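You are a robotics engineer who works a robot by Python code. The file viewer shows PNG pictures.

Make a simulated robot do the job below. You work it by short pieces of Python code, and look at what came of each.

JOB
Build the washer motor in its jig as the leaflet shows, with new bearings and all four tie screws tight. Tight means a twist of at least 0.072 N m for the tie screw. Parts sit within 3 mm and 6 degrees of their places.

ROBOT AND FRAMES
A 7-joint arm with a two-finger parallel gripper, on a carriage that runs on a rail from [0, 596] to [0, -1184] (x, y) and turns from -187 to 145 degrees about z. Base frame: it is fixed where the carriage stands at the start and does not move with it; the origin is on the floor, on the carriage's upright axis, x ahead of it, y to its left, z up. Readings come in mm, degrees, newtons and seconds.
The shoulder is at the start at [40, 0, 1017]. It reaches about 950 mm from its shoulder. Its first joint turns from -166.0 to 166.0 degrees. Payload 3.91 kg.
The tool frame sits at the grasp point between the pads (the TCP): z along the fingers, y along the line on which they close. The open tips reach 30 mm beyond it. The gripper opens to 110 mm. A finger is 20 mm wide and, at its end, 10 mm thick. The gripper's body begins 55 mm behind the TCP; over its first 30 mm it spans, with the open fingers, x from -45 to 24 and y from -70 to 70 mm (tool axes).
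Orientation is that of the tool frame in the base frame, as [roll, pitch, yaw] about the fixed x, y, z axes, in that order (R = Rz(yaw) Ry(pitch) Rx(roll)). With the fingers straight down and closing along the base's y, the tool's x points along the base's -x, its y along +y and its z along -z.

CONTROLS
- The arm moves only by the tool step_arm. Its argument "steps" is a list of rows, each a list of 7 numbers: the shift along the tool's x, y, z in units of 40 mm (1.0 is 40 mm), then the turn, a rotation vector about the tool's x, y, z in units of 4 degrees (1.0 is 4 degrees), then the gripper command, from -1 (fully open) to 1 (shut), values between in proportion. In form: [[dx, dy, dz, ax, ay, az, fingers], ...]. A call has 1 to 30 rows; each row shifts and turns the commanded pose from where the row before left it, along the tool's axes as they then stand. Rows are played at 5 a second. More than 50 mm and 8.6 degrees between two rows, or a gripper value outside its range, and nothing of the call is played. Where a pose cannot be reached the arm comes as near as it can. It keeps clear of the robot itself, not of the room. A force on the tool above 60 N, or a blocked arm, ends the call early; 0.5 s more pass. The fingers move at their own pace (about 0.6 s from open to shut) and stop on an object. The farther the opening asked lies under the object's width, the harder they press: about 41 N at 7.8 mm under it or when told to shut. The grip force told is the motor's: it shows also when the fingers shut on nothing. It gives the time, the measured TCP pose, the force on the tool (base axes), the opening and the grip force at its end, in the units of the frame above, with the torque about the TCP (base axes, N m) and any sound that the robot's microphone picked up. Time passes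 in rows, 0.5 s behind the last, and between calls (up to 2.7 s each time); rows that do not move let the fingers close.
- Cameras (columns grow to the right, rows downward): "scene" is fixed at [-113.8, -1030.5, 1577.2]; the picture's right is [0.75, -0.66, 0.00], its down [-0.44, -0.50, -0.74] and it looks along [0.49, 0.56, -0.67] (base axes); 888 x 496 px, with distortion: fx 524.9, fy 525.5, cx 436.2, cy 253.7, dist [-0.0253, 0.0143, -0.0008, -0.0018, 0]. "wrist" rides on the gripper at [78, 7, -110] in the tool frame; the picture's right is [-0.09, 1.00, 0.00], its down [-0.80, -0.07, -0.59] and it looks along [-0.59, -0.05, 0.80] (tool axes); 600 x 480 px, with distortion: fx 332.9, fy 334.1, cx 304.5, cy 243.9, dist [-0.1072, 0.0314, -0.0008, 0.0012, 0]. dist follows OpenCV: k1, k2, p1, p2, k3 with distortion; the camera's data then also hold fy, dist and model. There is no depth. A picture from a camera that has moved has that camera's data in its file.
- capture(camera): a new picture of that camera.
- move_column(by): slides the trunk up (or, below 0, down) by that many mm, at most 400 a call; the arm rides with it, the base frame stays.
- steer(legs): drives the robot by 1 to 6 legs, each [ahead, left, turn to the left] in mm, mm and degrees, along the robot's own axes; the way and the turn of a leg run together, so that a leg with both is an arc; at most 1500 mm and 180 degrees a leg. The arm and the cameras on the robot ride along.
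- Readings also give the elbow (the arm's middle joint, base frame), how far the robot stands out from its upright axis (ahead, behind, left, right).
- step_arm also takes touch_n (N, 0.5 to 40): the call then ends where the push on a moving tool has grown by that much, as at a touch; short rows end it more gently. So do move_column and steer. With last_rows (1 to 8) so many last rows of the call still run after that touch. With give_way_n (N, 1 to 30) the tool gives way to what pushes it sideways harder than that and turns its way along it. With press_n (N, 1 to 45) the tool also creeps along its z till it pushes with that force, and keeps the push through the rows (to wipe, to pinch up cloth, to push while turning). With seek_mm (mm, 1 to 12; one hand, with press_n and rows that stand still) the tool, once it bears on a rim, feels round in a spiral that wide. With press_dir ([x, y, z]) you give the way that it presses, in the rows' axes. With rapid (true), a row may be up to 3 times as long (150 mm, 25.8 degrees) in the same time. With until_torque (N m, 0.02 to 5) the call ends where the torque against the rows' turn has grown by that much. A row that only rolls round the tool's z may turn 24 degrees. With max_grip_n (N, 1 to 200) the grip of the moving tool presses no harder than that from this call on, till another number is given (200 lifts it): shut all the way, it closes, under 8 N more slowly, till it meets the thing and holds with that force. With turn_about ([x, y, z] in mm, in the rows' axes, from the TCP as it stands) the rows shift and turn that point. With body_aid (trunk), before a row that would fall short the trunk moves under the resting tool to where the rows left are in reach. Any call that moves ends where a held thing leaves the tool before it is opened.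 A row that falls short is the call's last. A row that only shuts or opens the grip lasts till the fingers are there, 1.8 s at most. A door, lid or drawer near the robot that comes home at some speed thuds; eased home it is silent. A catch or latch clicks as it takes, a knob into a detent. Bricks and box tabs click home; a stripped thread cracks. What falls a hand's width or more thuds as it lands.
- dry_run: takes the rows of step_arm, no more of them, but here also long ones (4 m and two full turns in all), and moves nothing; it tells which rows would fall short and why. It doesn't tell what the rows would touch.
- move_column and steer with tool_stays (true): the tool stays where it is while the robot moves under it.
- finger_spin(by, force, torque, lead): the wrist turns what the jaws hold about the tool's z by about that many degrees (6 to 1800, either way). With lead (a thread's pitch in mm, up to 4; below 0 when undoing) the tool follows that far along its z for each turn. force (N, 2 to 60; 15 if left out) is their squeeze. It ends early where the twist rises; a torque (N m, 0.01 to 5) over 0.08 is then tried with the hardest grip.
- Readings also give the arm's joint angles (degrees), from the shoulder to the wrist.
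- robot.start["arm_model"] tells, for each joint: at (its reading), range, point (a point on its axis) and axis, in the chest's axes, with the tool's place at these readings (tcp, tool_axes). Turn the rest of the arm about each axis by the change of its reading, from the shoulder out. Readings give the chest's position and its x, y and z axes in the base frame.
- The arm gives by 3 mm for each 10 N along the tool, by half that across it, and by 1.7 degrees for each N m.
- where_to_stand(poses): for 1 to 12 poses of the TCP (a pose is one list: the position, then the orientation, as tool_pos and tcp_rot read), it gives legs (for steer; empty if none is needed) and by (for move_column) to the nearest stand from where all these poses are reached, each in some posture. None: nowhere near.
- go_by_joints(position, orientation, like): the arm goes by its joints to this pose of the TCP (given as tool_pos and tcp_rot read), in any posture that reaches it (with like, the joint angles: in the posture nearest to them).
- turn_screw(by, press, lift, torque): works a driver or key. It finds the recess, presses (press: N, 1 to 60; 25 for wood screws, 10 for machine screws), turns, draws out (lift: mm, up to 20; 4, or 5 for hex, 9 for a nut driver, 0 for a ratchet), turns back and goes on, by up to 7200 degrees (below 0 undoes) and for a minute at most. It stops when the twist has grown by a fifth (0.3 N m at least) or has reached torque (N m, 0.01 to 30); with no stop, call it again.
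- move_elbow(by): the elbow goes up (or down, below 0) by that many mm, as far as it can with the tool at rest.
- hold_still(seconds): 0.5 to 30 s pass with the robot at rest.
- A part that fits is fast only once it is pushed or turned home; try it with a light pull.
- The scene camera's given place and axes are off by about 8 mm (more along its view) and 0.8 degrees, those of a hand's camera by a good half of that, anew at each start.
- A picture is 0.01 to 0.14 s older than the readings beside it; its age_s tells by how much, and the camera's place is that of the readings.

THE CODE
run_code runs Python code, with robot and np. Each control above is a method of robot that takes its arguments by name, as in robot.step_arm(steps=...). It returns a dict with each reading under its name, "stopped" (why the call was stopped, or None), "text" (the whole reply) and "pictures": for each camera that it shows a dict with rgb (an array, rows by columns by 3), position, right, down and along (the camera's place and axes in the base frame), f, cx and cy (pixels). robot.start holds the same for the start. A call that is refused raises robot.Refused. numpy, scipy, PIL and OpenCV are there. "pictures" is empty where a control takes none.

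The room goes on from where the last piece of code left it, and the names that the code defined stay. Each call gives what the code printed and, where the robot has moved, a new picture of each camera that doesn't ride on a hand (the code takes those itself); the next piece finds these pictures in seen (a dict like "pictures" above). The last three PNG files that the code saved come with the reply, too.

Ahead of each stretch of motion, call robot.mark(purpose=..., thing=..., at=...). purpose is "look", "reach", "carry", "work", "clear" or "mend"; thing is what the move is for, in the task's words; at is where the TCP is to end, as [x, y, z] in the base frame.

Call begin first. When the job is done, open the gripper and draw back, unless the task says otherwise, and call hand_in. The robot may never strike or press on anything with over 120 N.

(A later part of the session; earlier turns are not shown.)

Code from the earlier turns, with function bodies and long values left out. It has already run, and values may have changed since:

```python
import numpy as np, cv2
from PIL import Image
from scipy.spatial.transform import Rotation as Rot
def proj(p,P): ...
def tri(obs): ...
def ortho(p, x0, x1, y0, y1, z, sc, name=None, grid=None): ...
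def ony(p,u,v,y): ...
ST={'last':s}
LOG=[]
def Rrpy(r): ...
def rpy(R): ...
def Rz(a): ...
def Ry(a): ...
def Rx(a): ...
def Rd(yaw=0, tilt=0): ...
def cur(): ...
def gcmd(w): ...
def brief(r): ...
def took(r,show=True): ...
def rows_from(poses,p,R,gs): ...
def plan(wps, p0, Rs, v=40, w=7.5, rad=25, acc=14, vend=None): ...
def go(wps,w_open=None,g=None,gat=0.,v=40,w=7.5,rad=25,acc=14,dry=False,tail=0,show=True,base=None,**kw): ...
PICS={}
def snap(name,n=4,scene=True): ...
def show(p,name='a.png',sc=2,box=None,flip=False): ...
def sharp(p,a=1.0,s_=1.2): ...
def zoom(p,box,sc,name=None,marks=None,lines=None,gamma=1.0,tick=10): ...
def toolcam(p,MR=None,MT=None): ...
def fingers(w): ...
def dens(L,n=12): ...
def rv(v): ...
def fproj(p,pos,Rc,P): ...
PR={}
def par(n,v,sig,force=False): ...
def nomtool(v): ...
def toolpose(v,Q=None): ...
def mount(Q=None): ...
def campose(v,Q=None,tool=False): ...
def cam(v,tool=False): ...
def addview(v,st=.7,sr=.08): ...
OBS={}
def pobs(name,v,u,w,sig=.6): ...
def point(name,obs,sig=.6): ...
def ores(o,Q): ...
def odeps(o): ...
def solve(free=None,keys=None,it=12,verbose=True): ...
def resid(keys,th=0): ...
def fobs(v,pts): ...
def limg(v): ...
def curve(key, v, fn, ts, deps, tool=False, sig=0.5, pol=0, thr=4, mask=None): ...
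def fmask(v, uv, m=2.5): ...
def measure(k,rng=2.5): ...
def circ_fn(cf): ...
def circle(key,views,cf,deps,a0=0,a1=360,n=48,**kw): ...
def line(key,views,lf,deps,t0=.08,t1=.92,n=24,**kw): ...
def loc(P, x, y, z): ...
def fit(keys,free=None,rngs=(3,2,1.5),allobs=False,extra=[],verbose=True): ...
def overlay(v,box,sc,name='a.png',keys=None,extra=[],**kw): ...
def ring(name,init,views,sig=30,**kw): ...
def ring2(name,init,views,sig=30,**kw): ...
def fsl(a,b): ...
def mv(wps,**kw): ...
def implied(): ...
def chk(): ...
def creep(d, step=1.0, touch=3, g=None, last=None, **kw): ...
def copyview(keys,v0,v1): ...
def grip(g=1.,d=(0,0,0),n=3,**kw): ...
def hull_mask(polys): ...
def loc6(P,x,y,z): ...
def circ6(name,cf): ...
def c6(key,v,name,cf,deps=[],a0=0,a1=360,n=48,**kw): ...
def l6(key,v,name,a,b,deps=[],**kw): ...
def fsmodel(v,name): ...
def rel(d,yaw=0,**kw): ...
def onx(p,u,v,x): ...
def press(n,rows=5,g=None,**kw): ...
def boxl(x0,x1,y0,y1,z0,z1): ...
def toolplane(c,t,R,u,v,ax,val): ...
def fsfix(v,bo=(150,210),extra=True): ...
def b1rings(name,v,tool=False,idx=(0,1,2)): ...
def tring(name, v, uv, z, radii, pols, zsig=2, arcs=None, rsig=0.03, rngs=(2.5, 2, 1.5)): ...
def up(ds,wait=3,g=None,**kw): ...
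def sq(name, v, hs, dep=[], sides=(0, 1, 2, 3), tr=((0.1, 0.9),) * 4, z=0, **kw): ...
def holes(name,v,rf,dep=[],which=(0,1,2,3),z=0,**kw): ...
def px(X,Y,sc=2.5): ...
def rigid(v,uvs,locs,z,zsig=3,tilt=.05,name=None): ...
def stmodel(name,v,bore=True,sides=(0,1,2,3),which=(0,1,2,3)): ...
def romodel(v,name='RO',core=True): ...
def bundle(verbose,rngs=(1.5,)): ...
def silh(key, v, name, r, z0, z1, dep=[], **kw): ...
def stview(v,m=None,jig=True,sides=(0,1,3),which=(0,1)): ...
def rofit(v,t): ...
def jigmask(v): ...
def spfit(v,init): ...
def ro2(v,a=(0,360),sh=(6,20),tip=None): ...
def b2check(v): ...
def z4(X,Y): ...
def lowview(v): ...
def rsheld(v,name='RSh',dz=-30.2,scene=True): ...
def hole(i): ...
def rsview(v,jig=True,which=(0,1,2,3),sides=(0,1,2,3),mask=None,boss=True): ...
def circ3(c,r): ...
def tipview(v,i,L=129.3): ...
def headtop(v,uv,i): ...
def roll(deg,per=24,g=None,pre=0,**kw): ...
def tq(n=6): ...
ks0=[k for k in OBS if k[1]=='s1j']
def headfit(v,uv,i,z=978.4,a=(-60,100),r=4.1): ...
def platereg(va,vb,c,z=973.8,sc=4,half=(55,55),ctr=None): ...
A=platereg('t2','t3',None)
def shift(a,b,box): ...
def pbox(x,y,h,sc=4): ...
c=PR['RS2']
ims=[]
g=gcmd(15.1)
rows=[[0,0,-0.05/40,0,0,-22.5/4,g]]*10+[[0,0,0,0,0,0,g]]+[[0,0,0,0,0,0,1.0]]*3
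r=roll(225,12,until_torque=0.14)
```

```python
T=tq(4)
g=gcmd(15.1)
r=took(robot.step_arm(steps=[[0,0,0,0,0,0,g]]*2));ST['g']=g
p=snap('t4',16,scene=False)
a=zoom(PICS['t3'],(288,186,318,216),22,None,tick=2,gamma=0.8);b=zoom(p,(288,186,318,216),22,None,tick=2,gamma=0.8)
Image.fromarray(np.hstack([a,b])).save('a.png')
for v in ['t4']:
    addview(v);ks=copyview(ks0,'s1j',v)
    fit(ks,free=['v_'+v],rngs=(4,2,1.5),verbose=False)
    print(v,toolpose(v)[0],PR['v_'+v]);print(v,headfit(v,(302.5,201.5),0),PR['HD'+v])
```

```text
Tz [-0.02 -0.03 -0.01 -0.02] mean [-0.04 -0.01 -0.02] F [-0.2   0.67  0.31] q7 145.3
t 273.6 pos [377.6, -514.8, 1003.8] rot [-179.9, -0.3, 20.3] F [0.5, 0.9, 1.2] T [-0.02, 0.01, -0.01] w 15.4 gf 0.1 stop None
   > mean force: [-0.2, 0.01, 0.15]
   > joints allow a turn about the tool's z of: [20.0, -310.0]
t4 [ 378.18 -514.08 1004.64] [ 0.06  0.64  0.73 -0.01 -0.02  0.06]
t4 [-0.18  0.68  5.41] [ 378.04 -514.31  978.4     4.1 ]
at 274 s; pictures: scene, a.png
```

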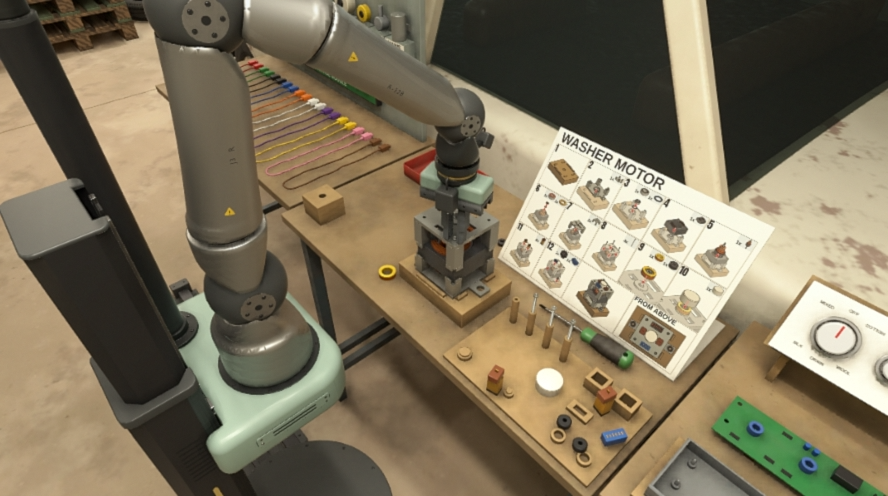

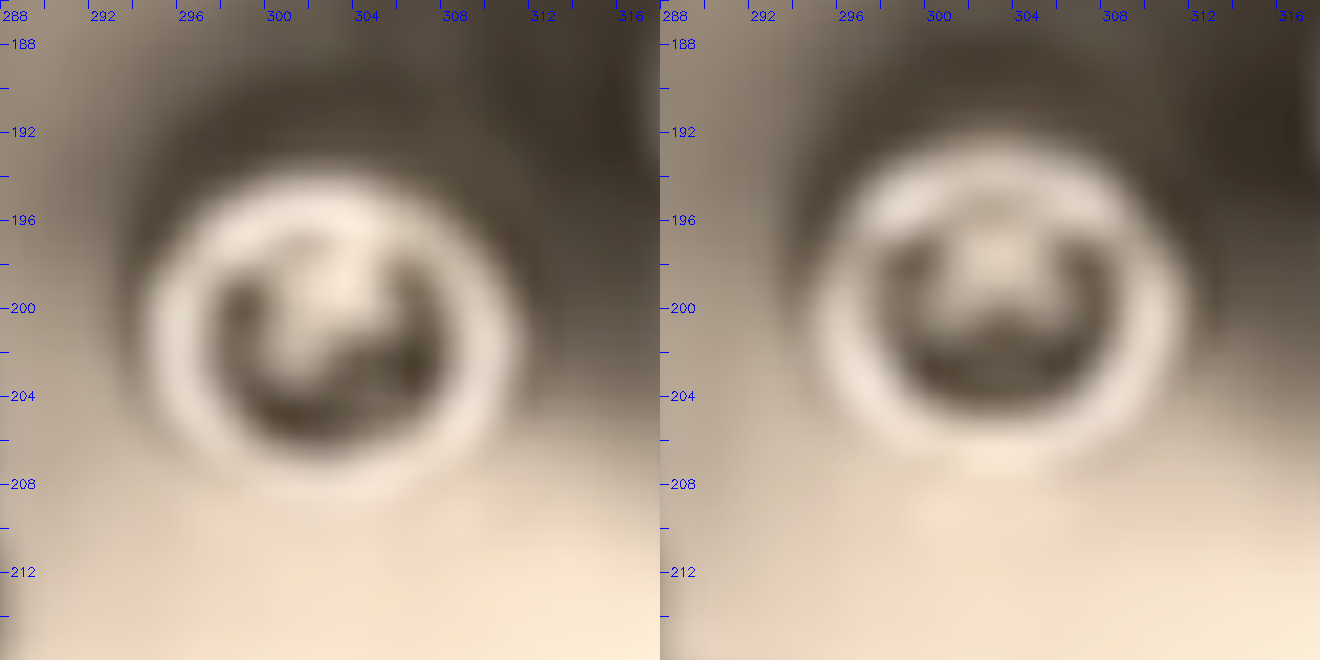

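```python
g=gcmd(15.1)
rows=[[0,0,0.5/7/40,0,0,-24/4,g]]*7+[[0,0,0,0,0,0,g]]+[[0,0,0,0,0,0,1.0]]*3
r=took(robot.step_arm(steps=rows));ST['g']=1.0;print(r['joint angles'])
for i in range(7):
    r=roll(24,24,until_torque=0.2)
    if r['stopped']: break
```

```text
t 276.4 pos [377.5, -514.9, 1003.4] rot [-180.0, 0.1, -171.7] F [-0.2, -1.6, 2.0] T [-0.01, 0.02, -0.03] w 7.2 gf 40.7 stop None
   > mean force: [-0.33, -0.89, 0.64]
   > joints allow a turn about the tool's z of: [190.0, -150.0]
[9.9, 0.5, -4.5, 127.5, 0.0, 51.8, -22.4]
t 277.1 pos [377.8, -515.0, 1003.7] rot [179.9, 0.2, 164.7] F [0.3, -0.4, 2.9] T [0.04, -0.04, 0.17] w 7.2 gf 41.0 stop None
   > joints allow a turn about the tool's z of: [170.0, -170.0]
   q7 1.0
t 277.7 pos [377.7, -515.1, 1003.7] rot [180.0, 0.3, 140.5] F [2.0, -1.1, 2.0] T [-0.09, 0.01, 0.06] w 7.3 gf 41.0 stop None
   > joints allow a turn about the tool's z of: [140.0, -190.0]
   q7 25.5
t 278.4 pos [377.6, -515.0, 1003.7] rot [-180.0, 0.0, 116.6] F [-0.8, -0.8, 3.4] T [-0.03, -0.02, 0.08] w 7.2 gf 41.0 stop None
   > joints allow a turn about the tool's z of: [120.0, -220.0]
   q7 49.3
t 279.1 pos [379.3, -513.6, 1003.3] rot [-179.9, -0.2, 92.5] F [-1.1, 1.3, 3.4] T [0.0, 0.0, 0.06] w 7.4 gf 40.9 stop None
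   > joints allow a turn about the tool's z of: [90.0, -240.0]
   q7 73.4
t 279.8 pos [379.4, -513.8, 1003.3] rot [179.8, 0.0, 68.5] F [-0.4, -0.6, 2.6] T [-0.1, -0.05, 0.06] w 7.4 gf 41.1 stop None
   > joints allow a turn about the tool's z of: [70.0, -270.0]
   q7 97.6
t 280.5 pos [379.8, -513.7, 1003.3] rot [179.9, 0.1, 44.1] F [0.3, -1.0, 3.0] T [-0.02, 0.0, 0.06] w 7.2 gf 41.0 stop None
   > joints allow a turn about the tool's z of: [50.0, -290.0]
   q7 122.0
t 281.0 pos [379.2, -515.4, 1004.9] rot [179.9, 0.1, 20.5] F [0.0, -1.9, -0.3] T [0.03, 0.01, 0.11] w 7.1 gf 41.1 stop None
   > joints allow a turn about the tool's z of: [20.0, -310.0]
   q7 145.6
at 281 s; pictures: scene
```

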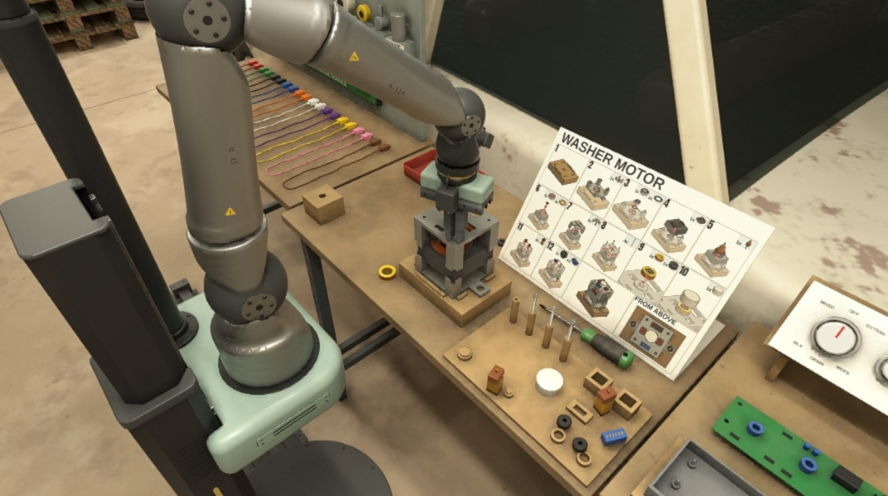

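```python
g=gcmd(15.1)
r=took(robot.step_arm(steps=[[0,0,0,0,0,0,g]]*2));ST['g']=g
p=snap('t5',16,scene=False)
a=zoom(PICS['t4'],(288,186,318,216),22,None,tick=2,gamma=0.8);b=zoom(p,(288,186,318,216),22,None,tick=2,gamma=0.8)
Image.fromarray(np.hstack([a,b])).save('a.png')
for v in ['t5']:
    addview(v);ks=copyview(ks0,'s1j',v)
    fit(ks,free=['v_'+v],rngs=(4,2,1.5),verbose=False)
    print(v,toolpose(v)[0],PR['v_'+v]);print(v,headfit(v,(302.5,201.5),0),PR['HD'+v])
zoom(p,(250,160,360,310),7,'b.png',gamma=.6)
```

```text
t 281.8 pos [379.1, -515.6, 1003.9] rot [179.9, 0.1, 20.5] F [-0.2, -0.1, 1.0] T [0.02, 0.01, -0.01] w 14.7 gf 0.5 stop None
   > mean force: [0.27, -0.4, 0.48]
   > joints allow a turn about the tool's z of: [20.0, -310.0]
t5 [ 378.9  -514.03 1003.77] [ 0.22  1.13  0.98  0.01 -0.01  0.03]
t5 [-0.16  0.61  5.46] [ 378.02 -514.39  978.4     4.1 ]
at 282 s; pictures: scene, a.png, b.png
```

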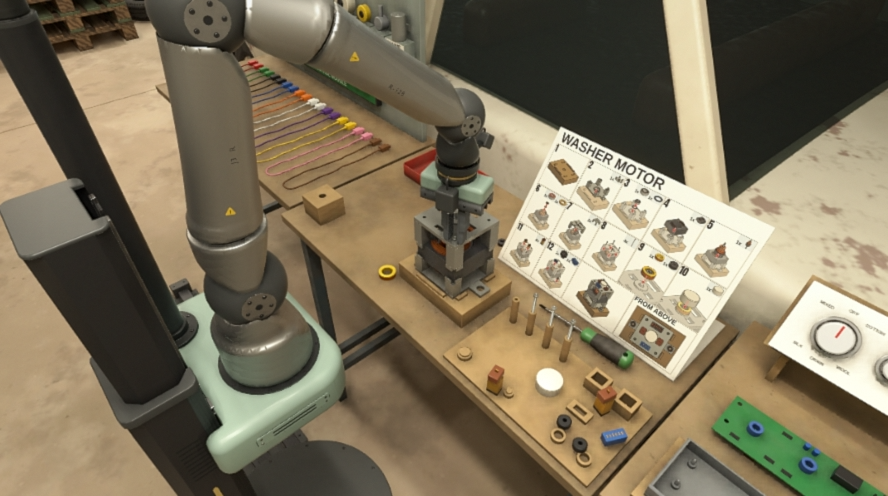

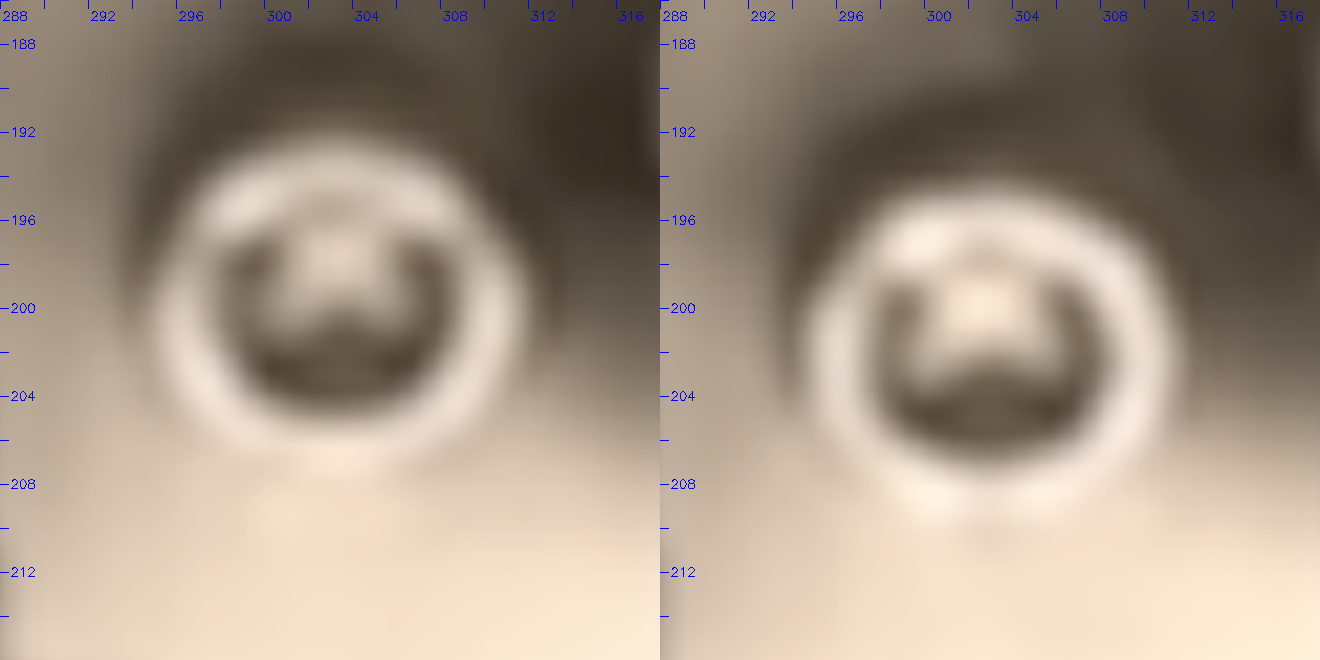

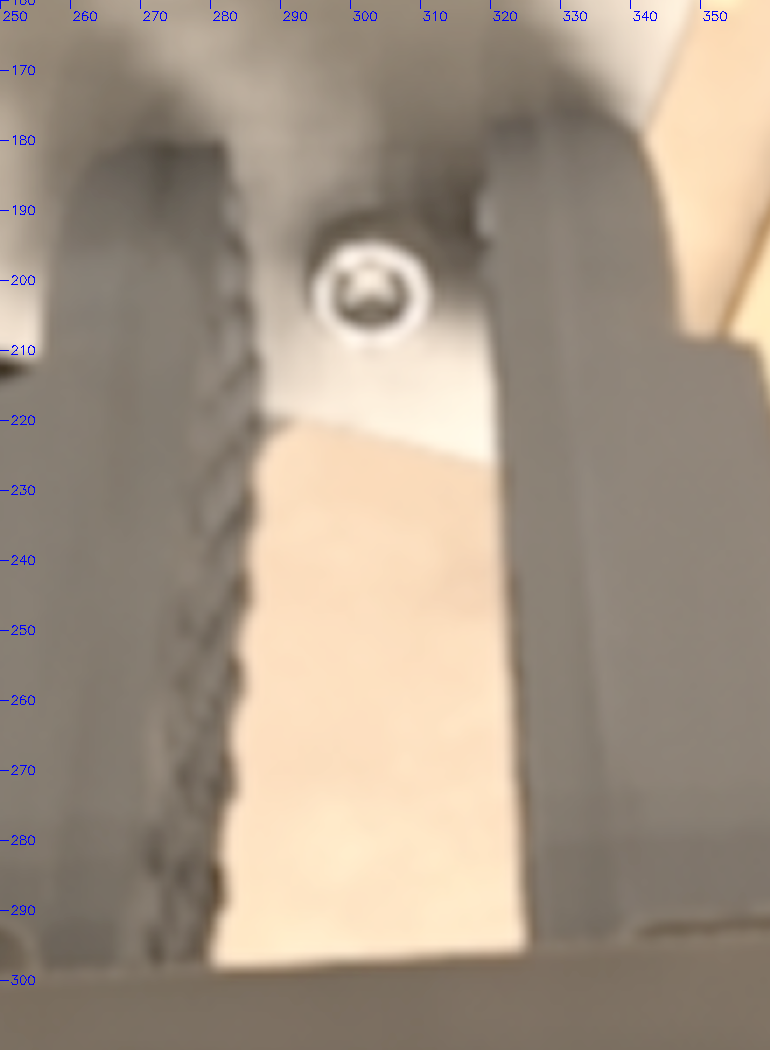

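```python
ST['cmd']=toolpose('t5');p0,R0_=ST['cmd']
print(PR['SC1'],PR['SC2'],PR['SC3'] if 'SC3' in PR else None)
print([ (k) for k in OBS if k[1]=='s1'])
robot.mark(purpose='reach',thing='tie screw 2',at=[435.2,-663.4,938.0])
wps=[(p0+[0,0,22],Rz(10)@R0_),(np.array([415,-620,1015.]),Rd(-30)),(np.array([435.2,-663.4,952.]),Rd(0))]
rows=mv(wps,w_open=22,gat=.2,rad=20,w=8.4,dry=True)
r=mv(wps,w_open=22,gat=.2,rad=20,w=8.4)
chk();p=snap('s2')
show(p,'a.png',2)
```

```text
[ 435.23 -663.43  910.31    0.18   -0.71    0.  ] [ 435.57 -703.86  909.94    0.05   -0.36   -0.  ] [ 435.09 -742.08  911.37   -0.16    0.34   -0.  ]
[('f2e0', 's1'), ('jige3', 's1'), ('brd2', 's1'), ('hd0', 's1'), ('hc0', 's1'), ('hs00', 's1'), ('hs01', 's1'), ('hd1', 's1'), ('hc1', 's1'), ('hs10', 's1'), ('hs11', 's1'), ('hd2', 's1'), ('hb2', 's1'), ('hc2', 's1'), ('hs20', 's1'), ('hs21', 's1'), ('hd3', 's1'), ('hb3', 's1'), ('hs30', 's1'), ('hs31', 's1'), ('hb0', 's1')]
22 every row is in reach
t 286.7 pos [433.1, -664.3, 952.4] rot [179.9, -0.1, 179.3] F [-0.4, 0.0, -0.1] T [0.04, -0.04, -0.02] w 22.2 gf 0.0 stop None
   > joints allow a turn about the tool's z of: [260.0, -200.0]
  cmd [ 435.2 -663.4  952. ] pic-cmd [-1.02 -0.02 -0.05] rot [ 0.26  0.09 -0.46] read-cmd [-2.1 -0.9  0.4]
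at 287 s; pictures: scene, a.png
```

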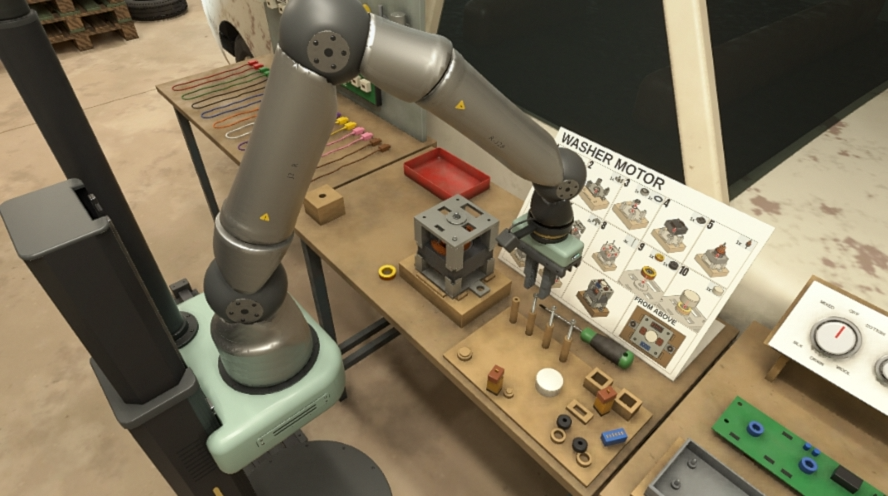

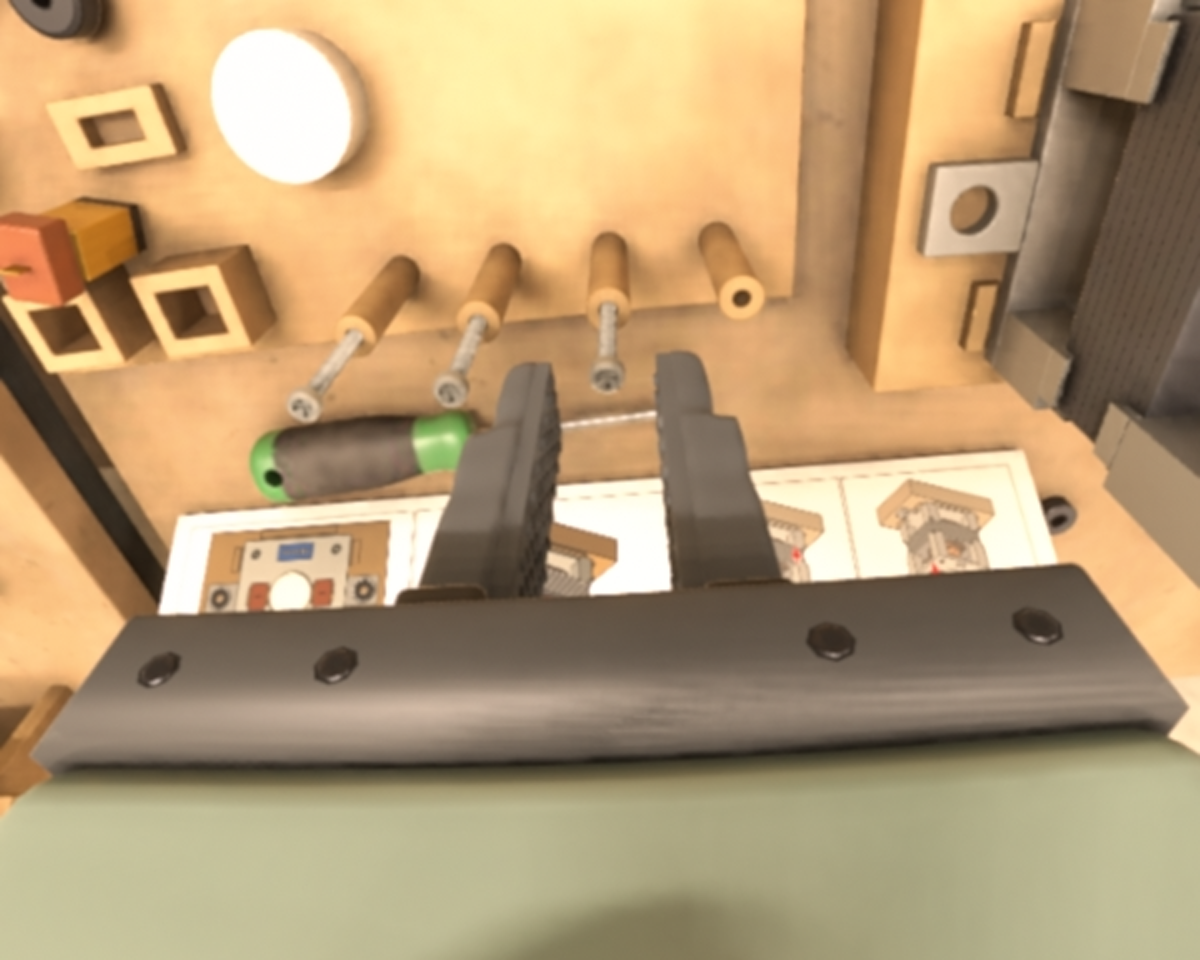

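```python
def scview(v,idx):
    addview(v)
    keys=[k for k in OBS if k[1]=='s1' and (k[0] in('f2e0','jige3','brd2') or (k[0][0]=='h' and (int(k[0][2]) in idx or k[0][:2]=='hb')))]
    ks=copyview(keys,'s1',v)
    fit(ks,free=['v_'+v],rngs=(4,2.5,1.5),verbose=True)
    t,R=toolpose(v);print(v,t,PR['v_'+v],'rot',np.degrees(Rot.from_matrix(R@Rd(0).T).as_rotvec()));return t,R
t,R=scview('s2',(1,2,3));print(PR['SC0'])
overlay('s2',(130,90,400,220),5,'a.png')
```

```text
v_s2 [ 0.09  0.08  0.2   0.05 -0.    0.02] +- [0.12 0.1  0.17 0.06 0.07 0.05]
s2 [ 434.27 -663.34  952.15] [ 0.09  0.08  0.2   0.05 -0.    0.02] rot [ 0.31  0.09 -0.44]
[ 435.23 -623.22  910.63   -0.11   -0.55   -0.  ]
at 287 s; pictures: a.png
```

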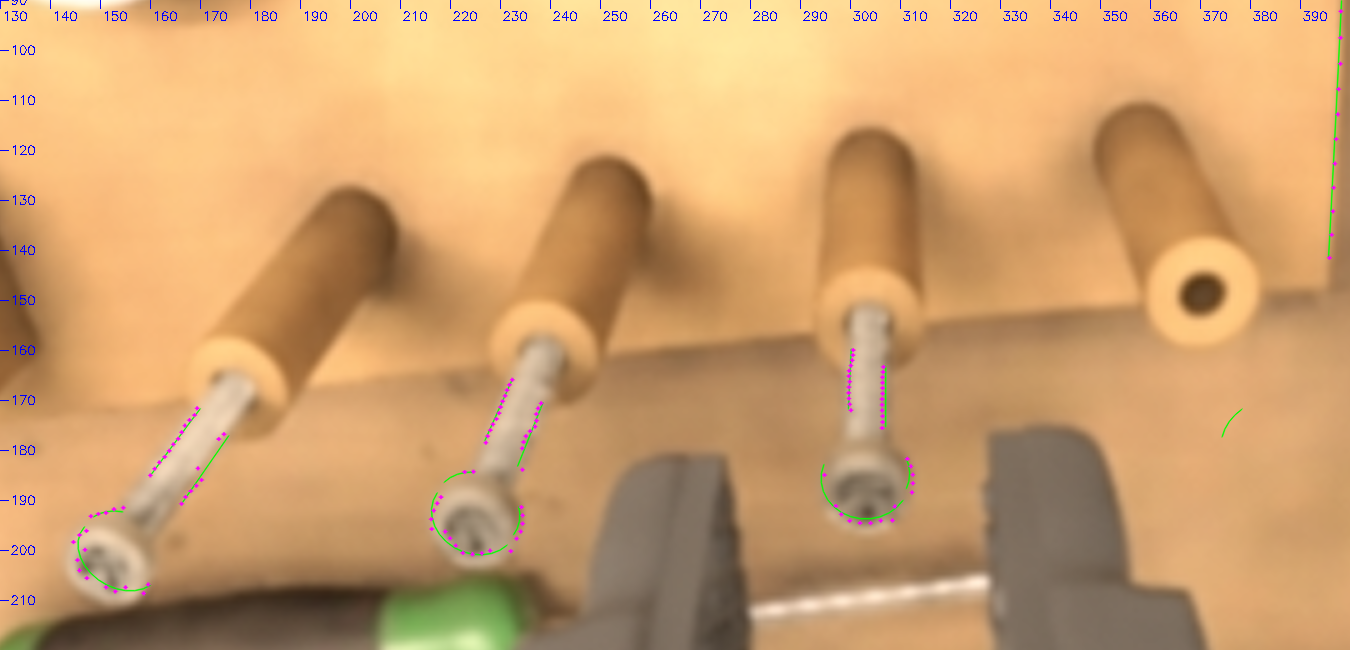

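```python
ST['cmd']=toolpose('s2')
r=mv([(np.array([435.2,-663.5,937.6]),Rd(0))],v=8)
r=grip(1.0,n=3)
p=snap('s2g',4,scene=False)
if 7<r['grip_width']<9 and abs(r['wrist_force'][2])<4:
    h=hole(2);print(h)
    robot.mark(purpose='carry',thing='tie screw 2',at=[h[0],h[1],1005.])
    r=mv([(np.array([435.2,-663.5,1030.]),Rd(0)),(np.array([440,-640,1135.]),Rd(0)),(np.array([h[0],h[1]-15,1130.]),Rd(0)),(np.array([h[0],h[1],1112.]),Rd(0))],rad=25)
    chk();p=snap('s2h',8);show(p,'a.png',2)
```

```text
t 287.6 pos [435.8, -666.3, 936.7] rot [179.8, -0.1, 179.8] F [0.2, 0.6, -0.5] T [0.01, -0.01, 0.01] w 22.2 gf 0.0 stop None
   > joints allow a turn about the tool's z of: [260.0, -190.0]
t 288.6 pos [435.5, -666.1, 936.8] rot [-179.9, 0.1, 179.8] F [-0.1, -0.3, 0.0] T [-0.03, -0.02, 0.01] w 7.6 gf 40.9 stop None
   > mean force: [0.23, 0.09, -0.1]
   > joints allow a turn about the tool's z of: [260.0, -190.0]
[ 462.58 -431.19  973.82]
t 291.9 pos [463.5, -433.0, 1111.1] rot [-179.9, 0.1, 179.8] F [-0.3, 0.4, 0.4] T [-0.03, -0.02, -0.01] w 7.6 gf 41.4 stop None
   > joints allow a turn about the tool's z of: [170.0, -170.0]
  cmd [ 462.58 -431.19 1112.  ] pic-cmd [ 0.73 -0.91 -1.2 ] rot [-0.   -0.22  0.  ] read-cmd [ 0.92 -1.81 -0.9 ]
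at 292 s; pictures: scene, a.png
```

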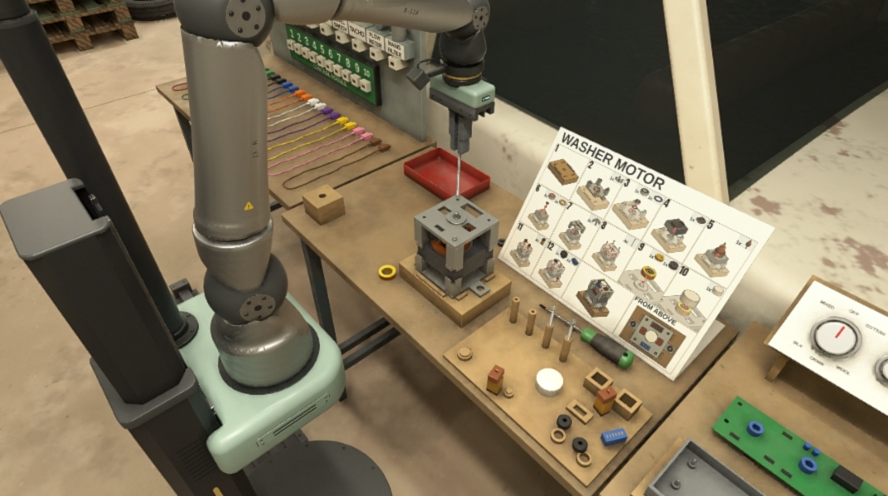

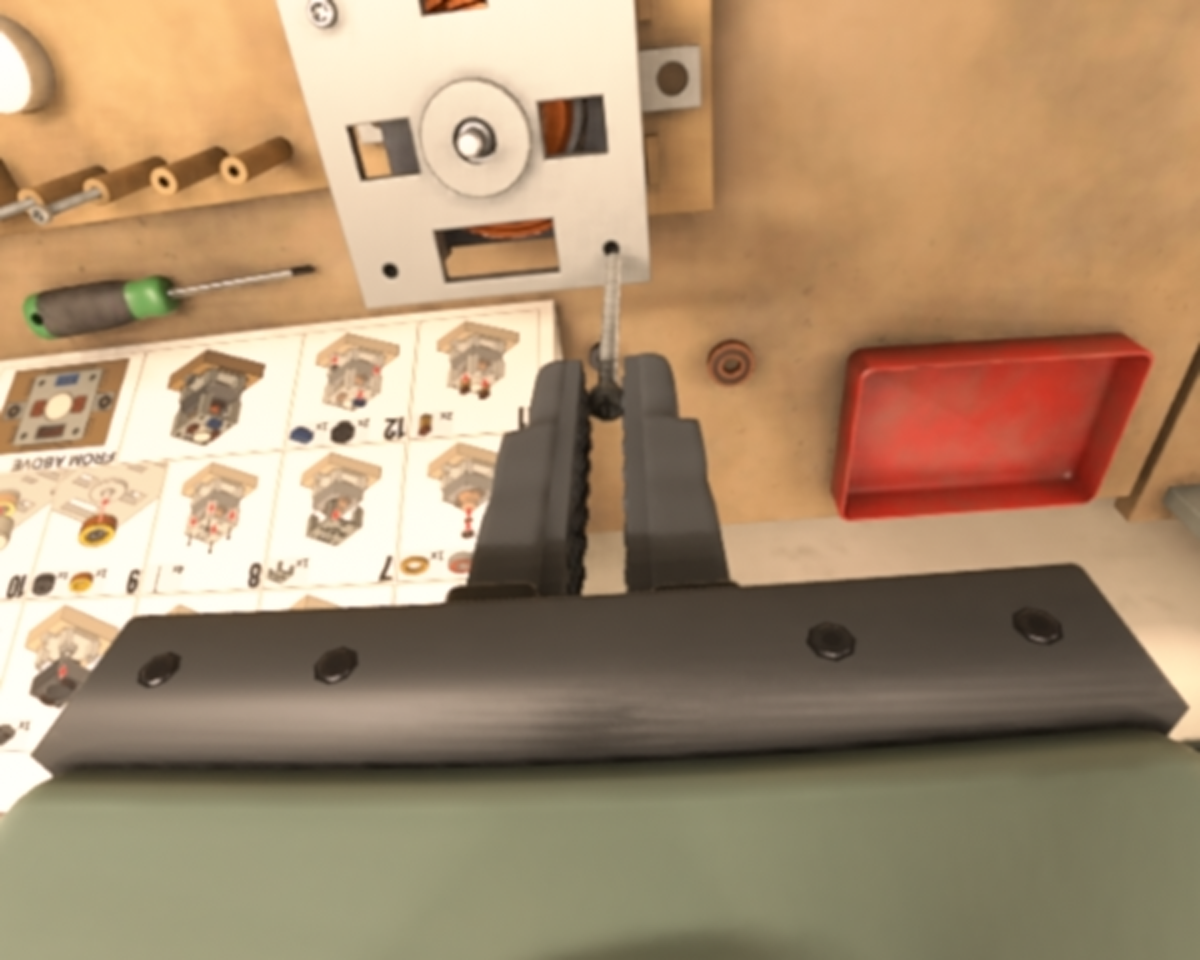

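```python
def hview(v,which,sides=(0,1,2,3),jig=True):
    addview(v);ks=rsview(v,jig=jig,which=which,sides=sides)
    fit(ks,free=['v_'+v],rngs=(4,2.5,1.5),verbose=True)
    t,R=toolpose(v);print(v,t,'rot',np.degrees(Rot.from_matrix(R@Rd(0).T).as_rotvec()));return t,R
t,R=hview('s2h',(3,),jig=True)
print('tip',t+129.3*R[:,2]-hole(2))
tipview('s2h',2)
overlay('s2h',(130,0,370,220),5,'b.png')
a=zoom(PICS['s1h'],(285,105,325,215),10,None,tick=5);b=zoom(PICS['s2h'],(285,105,325,215),10,None,tick=5);Image.fromarray(np.hstack([a,b])).save('c.png')
```

```text
v_s2h [-0.18  0.62  0.07 -0.1   0.01 -0.03] +- [0.26 0.22 0.31 0.06 0.08 0.07]
s2h [ 463.13 -431.48 1110.87] rot [-0.1  -0.21 -0.03]
tip [ 1.01 -0.52  7.75]
at 292 s; pictures: a.png, b.png, c.png
```

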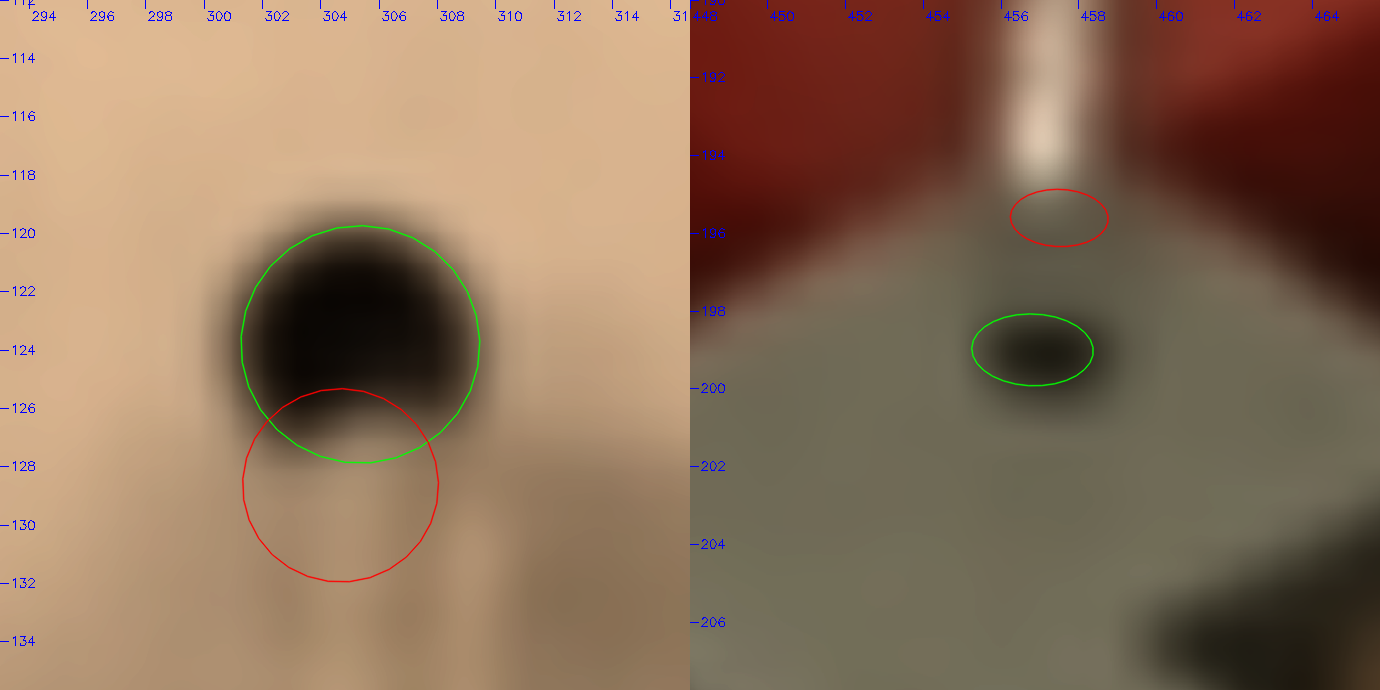

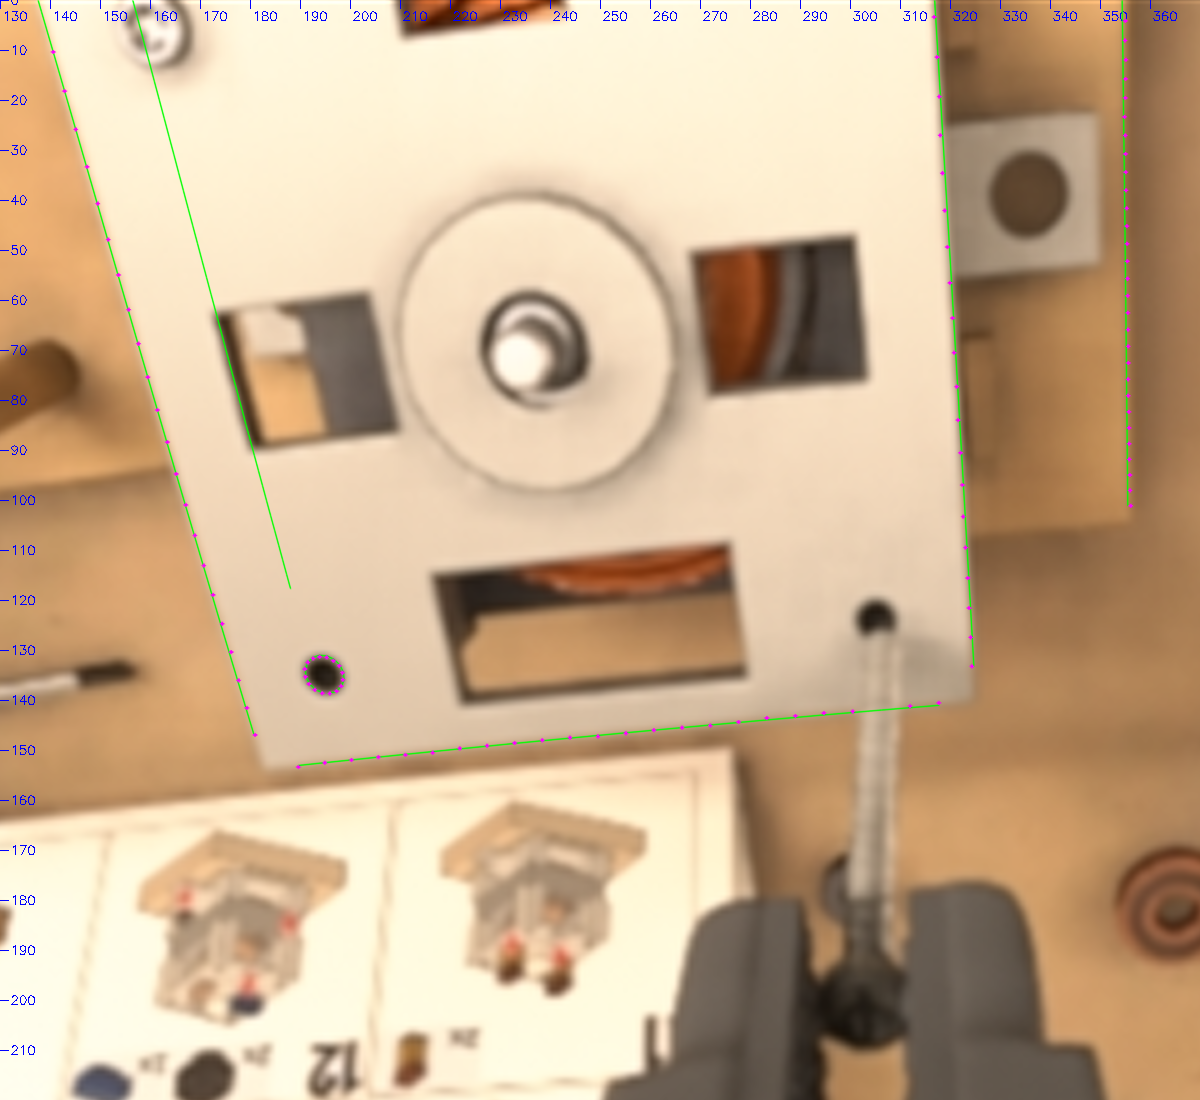

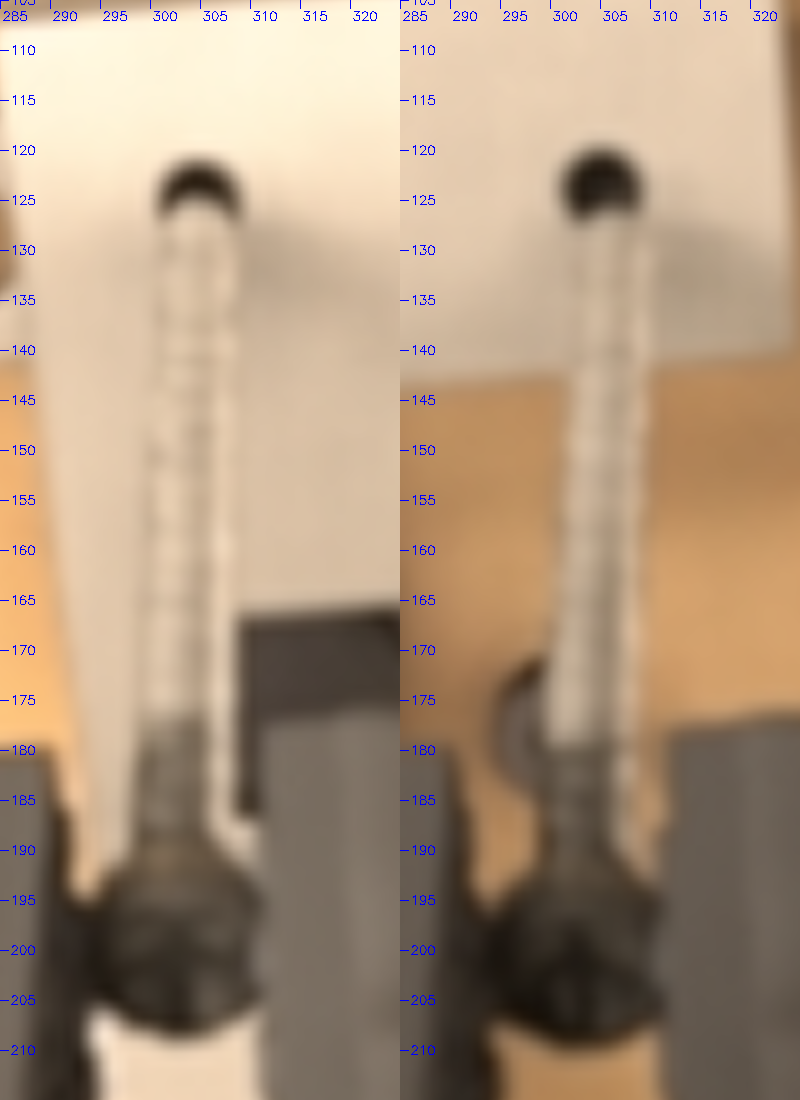

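```python
ST['cmd']=toolpose('s2h')
def feed(i,tipoff,ztip):
    p,R=ST['cmd'];h=hole(i)
    r=creep([-tipoff[0],-tipoff[1],-(ztip-3.0)],step=2.5,touch=0)
    r=creep([0,0,-9],step=1.5,touch=2.5)
    if r['stopped']: return r
    p,R=ST['cmd']
    r=creep([h[0]-p[0],h[1]-p[1],1019-p[2]],step=5,touch=4)
    if r['stopped']: return r
    r=creep([0,0,-17],step=1.3,touch=2.5)
    return r
r=feed(2,(1.0,0.4),7.9)
p=snap('s2i',8);show(p,'a.png',2)
```

```text
t 292.8 pos [462.0, -433.2, 1106.3] rot [-179.9, 0.2, 179.8] F [-0.2, -0.4, 0.1] T [0.02, 0.01, -0.02] w 7.6 gf 41.0 stop None
   > joints allow a turn about the tool's z of: [170.0, -170.0]
t 294.4 pos [461.7, -433.4, 1098.2] rot [-179.9, 0.1, 179.8] F [-0.1, 1.3, 0.5] T [0.01, 0.01, 0.01] w 7.6 gf 41.2 stop None
   > joints allow a turn about the tool's z of: [170.0, -170.0]
t 298.0 pos [460.7, -431.5, 1018.5] rot [-179.7, 0.3, 179.7] F [1.3, -2.0, 1.5] T [-0.12, -0.03, -0.02] w 7.6 gf 40.6 stop None
   > joints allow a turn about the tool's z of: [170.0, -180.0]
t 300.8 pos [460.9, -430.7, 1007.0] rot [-179.8, 0.2, 179.7] F [-0.3, -0.5, -0.1] T [-0.03, 0.02, 0.0] w 7.6 gf 40.8 stop stopped in row 12: the force on the tool changed by as much as was asked; the commanded pose now lies on the row's line, as far along as the tool got
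   > joints allow a turn about the tool's z of: [170.0, -180.0]
   > stopped in row 12: the force on the tool changed by as much as was asked; the commanded pose now lies on the row's line, as far along as the tool got
at 301 s; pictures: scene, a.png
```

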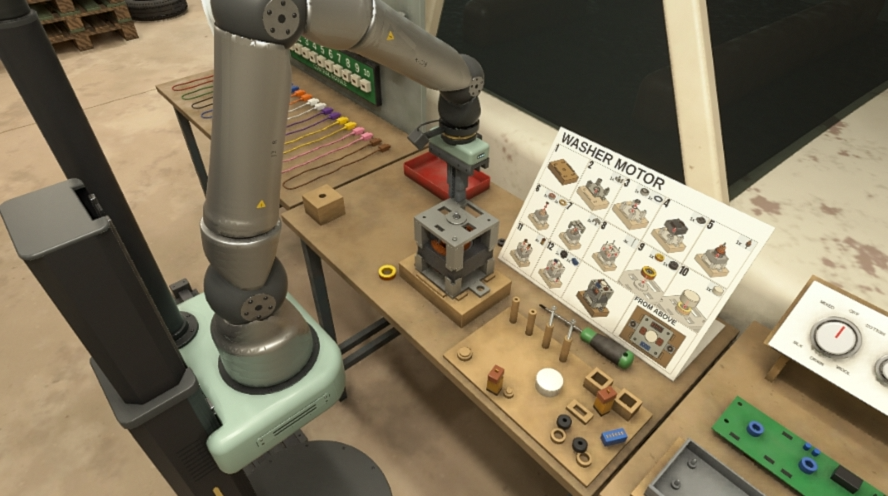

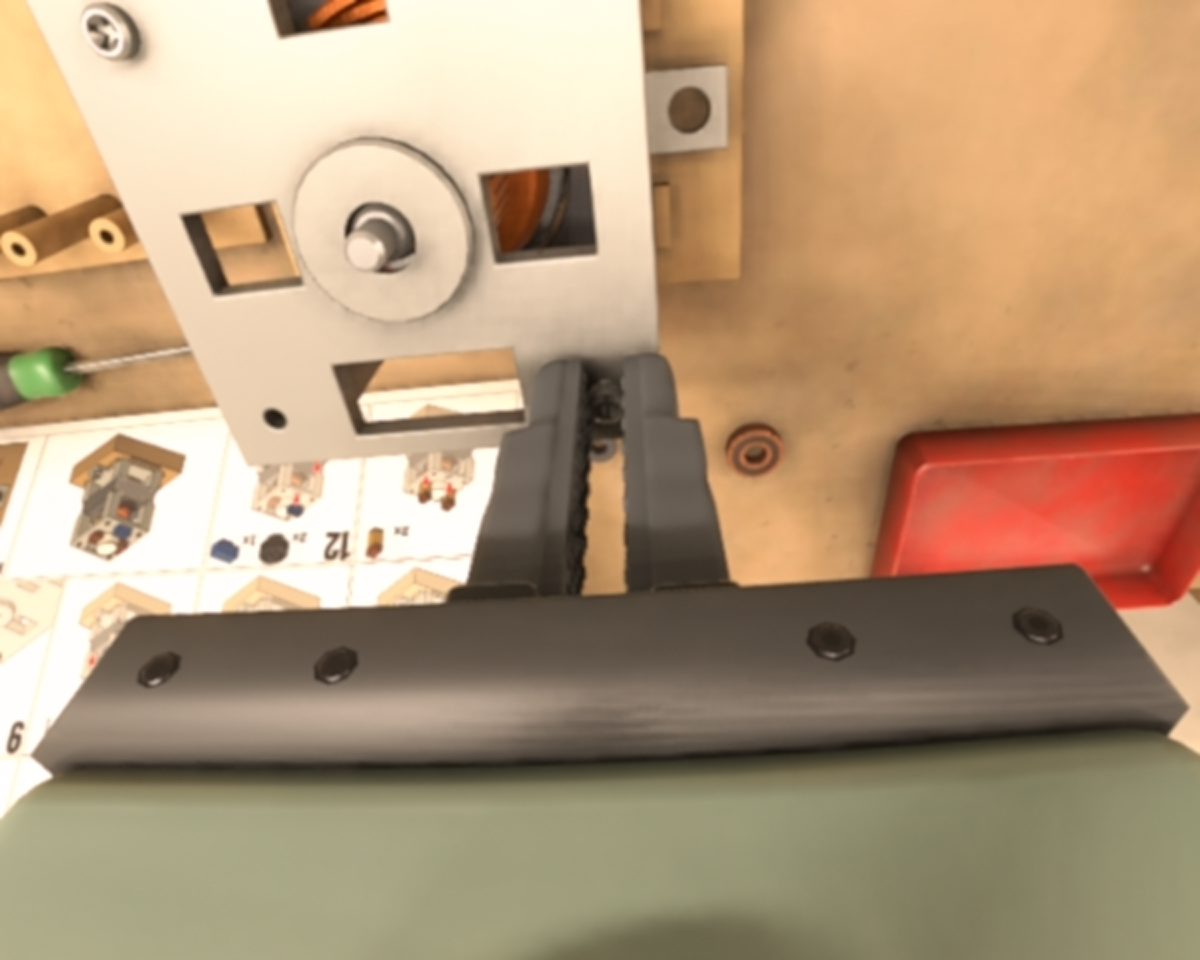

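```python
t,R=hview('s2i',(3,),sides=(0,1,2,3),jig=True)
print(t-hole(2), 'tips above plate',t[2]-30-973.8)
overlay('s2i',(0,0,400,260),3.5,'a.png')
zoom(PICS['s2i'],(35,-2,75,38),20,'b.png',tick=5,gamma=1.3,lines=[proj(cam('s2i'),circ3(hole(0)+[0,0,z],4.45)) for z in (0,)])
```

```text
v_s2i [ 0.17  0.48  0.04 -0.16  0.02  0.01] +- [0.17 0.1  0.15 0.05 0.07 0.06]
s2i [ 461.71 -430.16 1006.6 ] rot [-0.26 -0.16 -0.17]
[-0.88  1.04 32.79] tips above plate 2.8036926734952203
at 301 s; pictures: a.png, b.png
```

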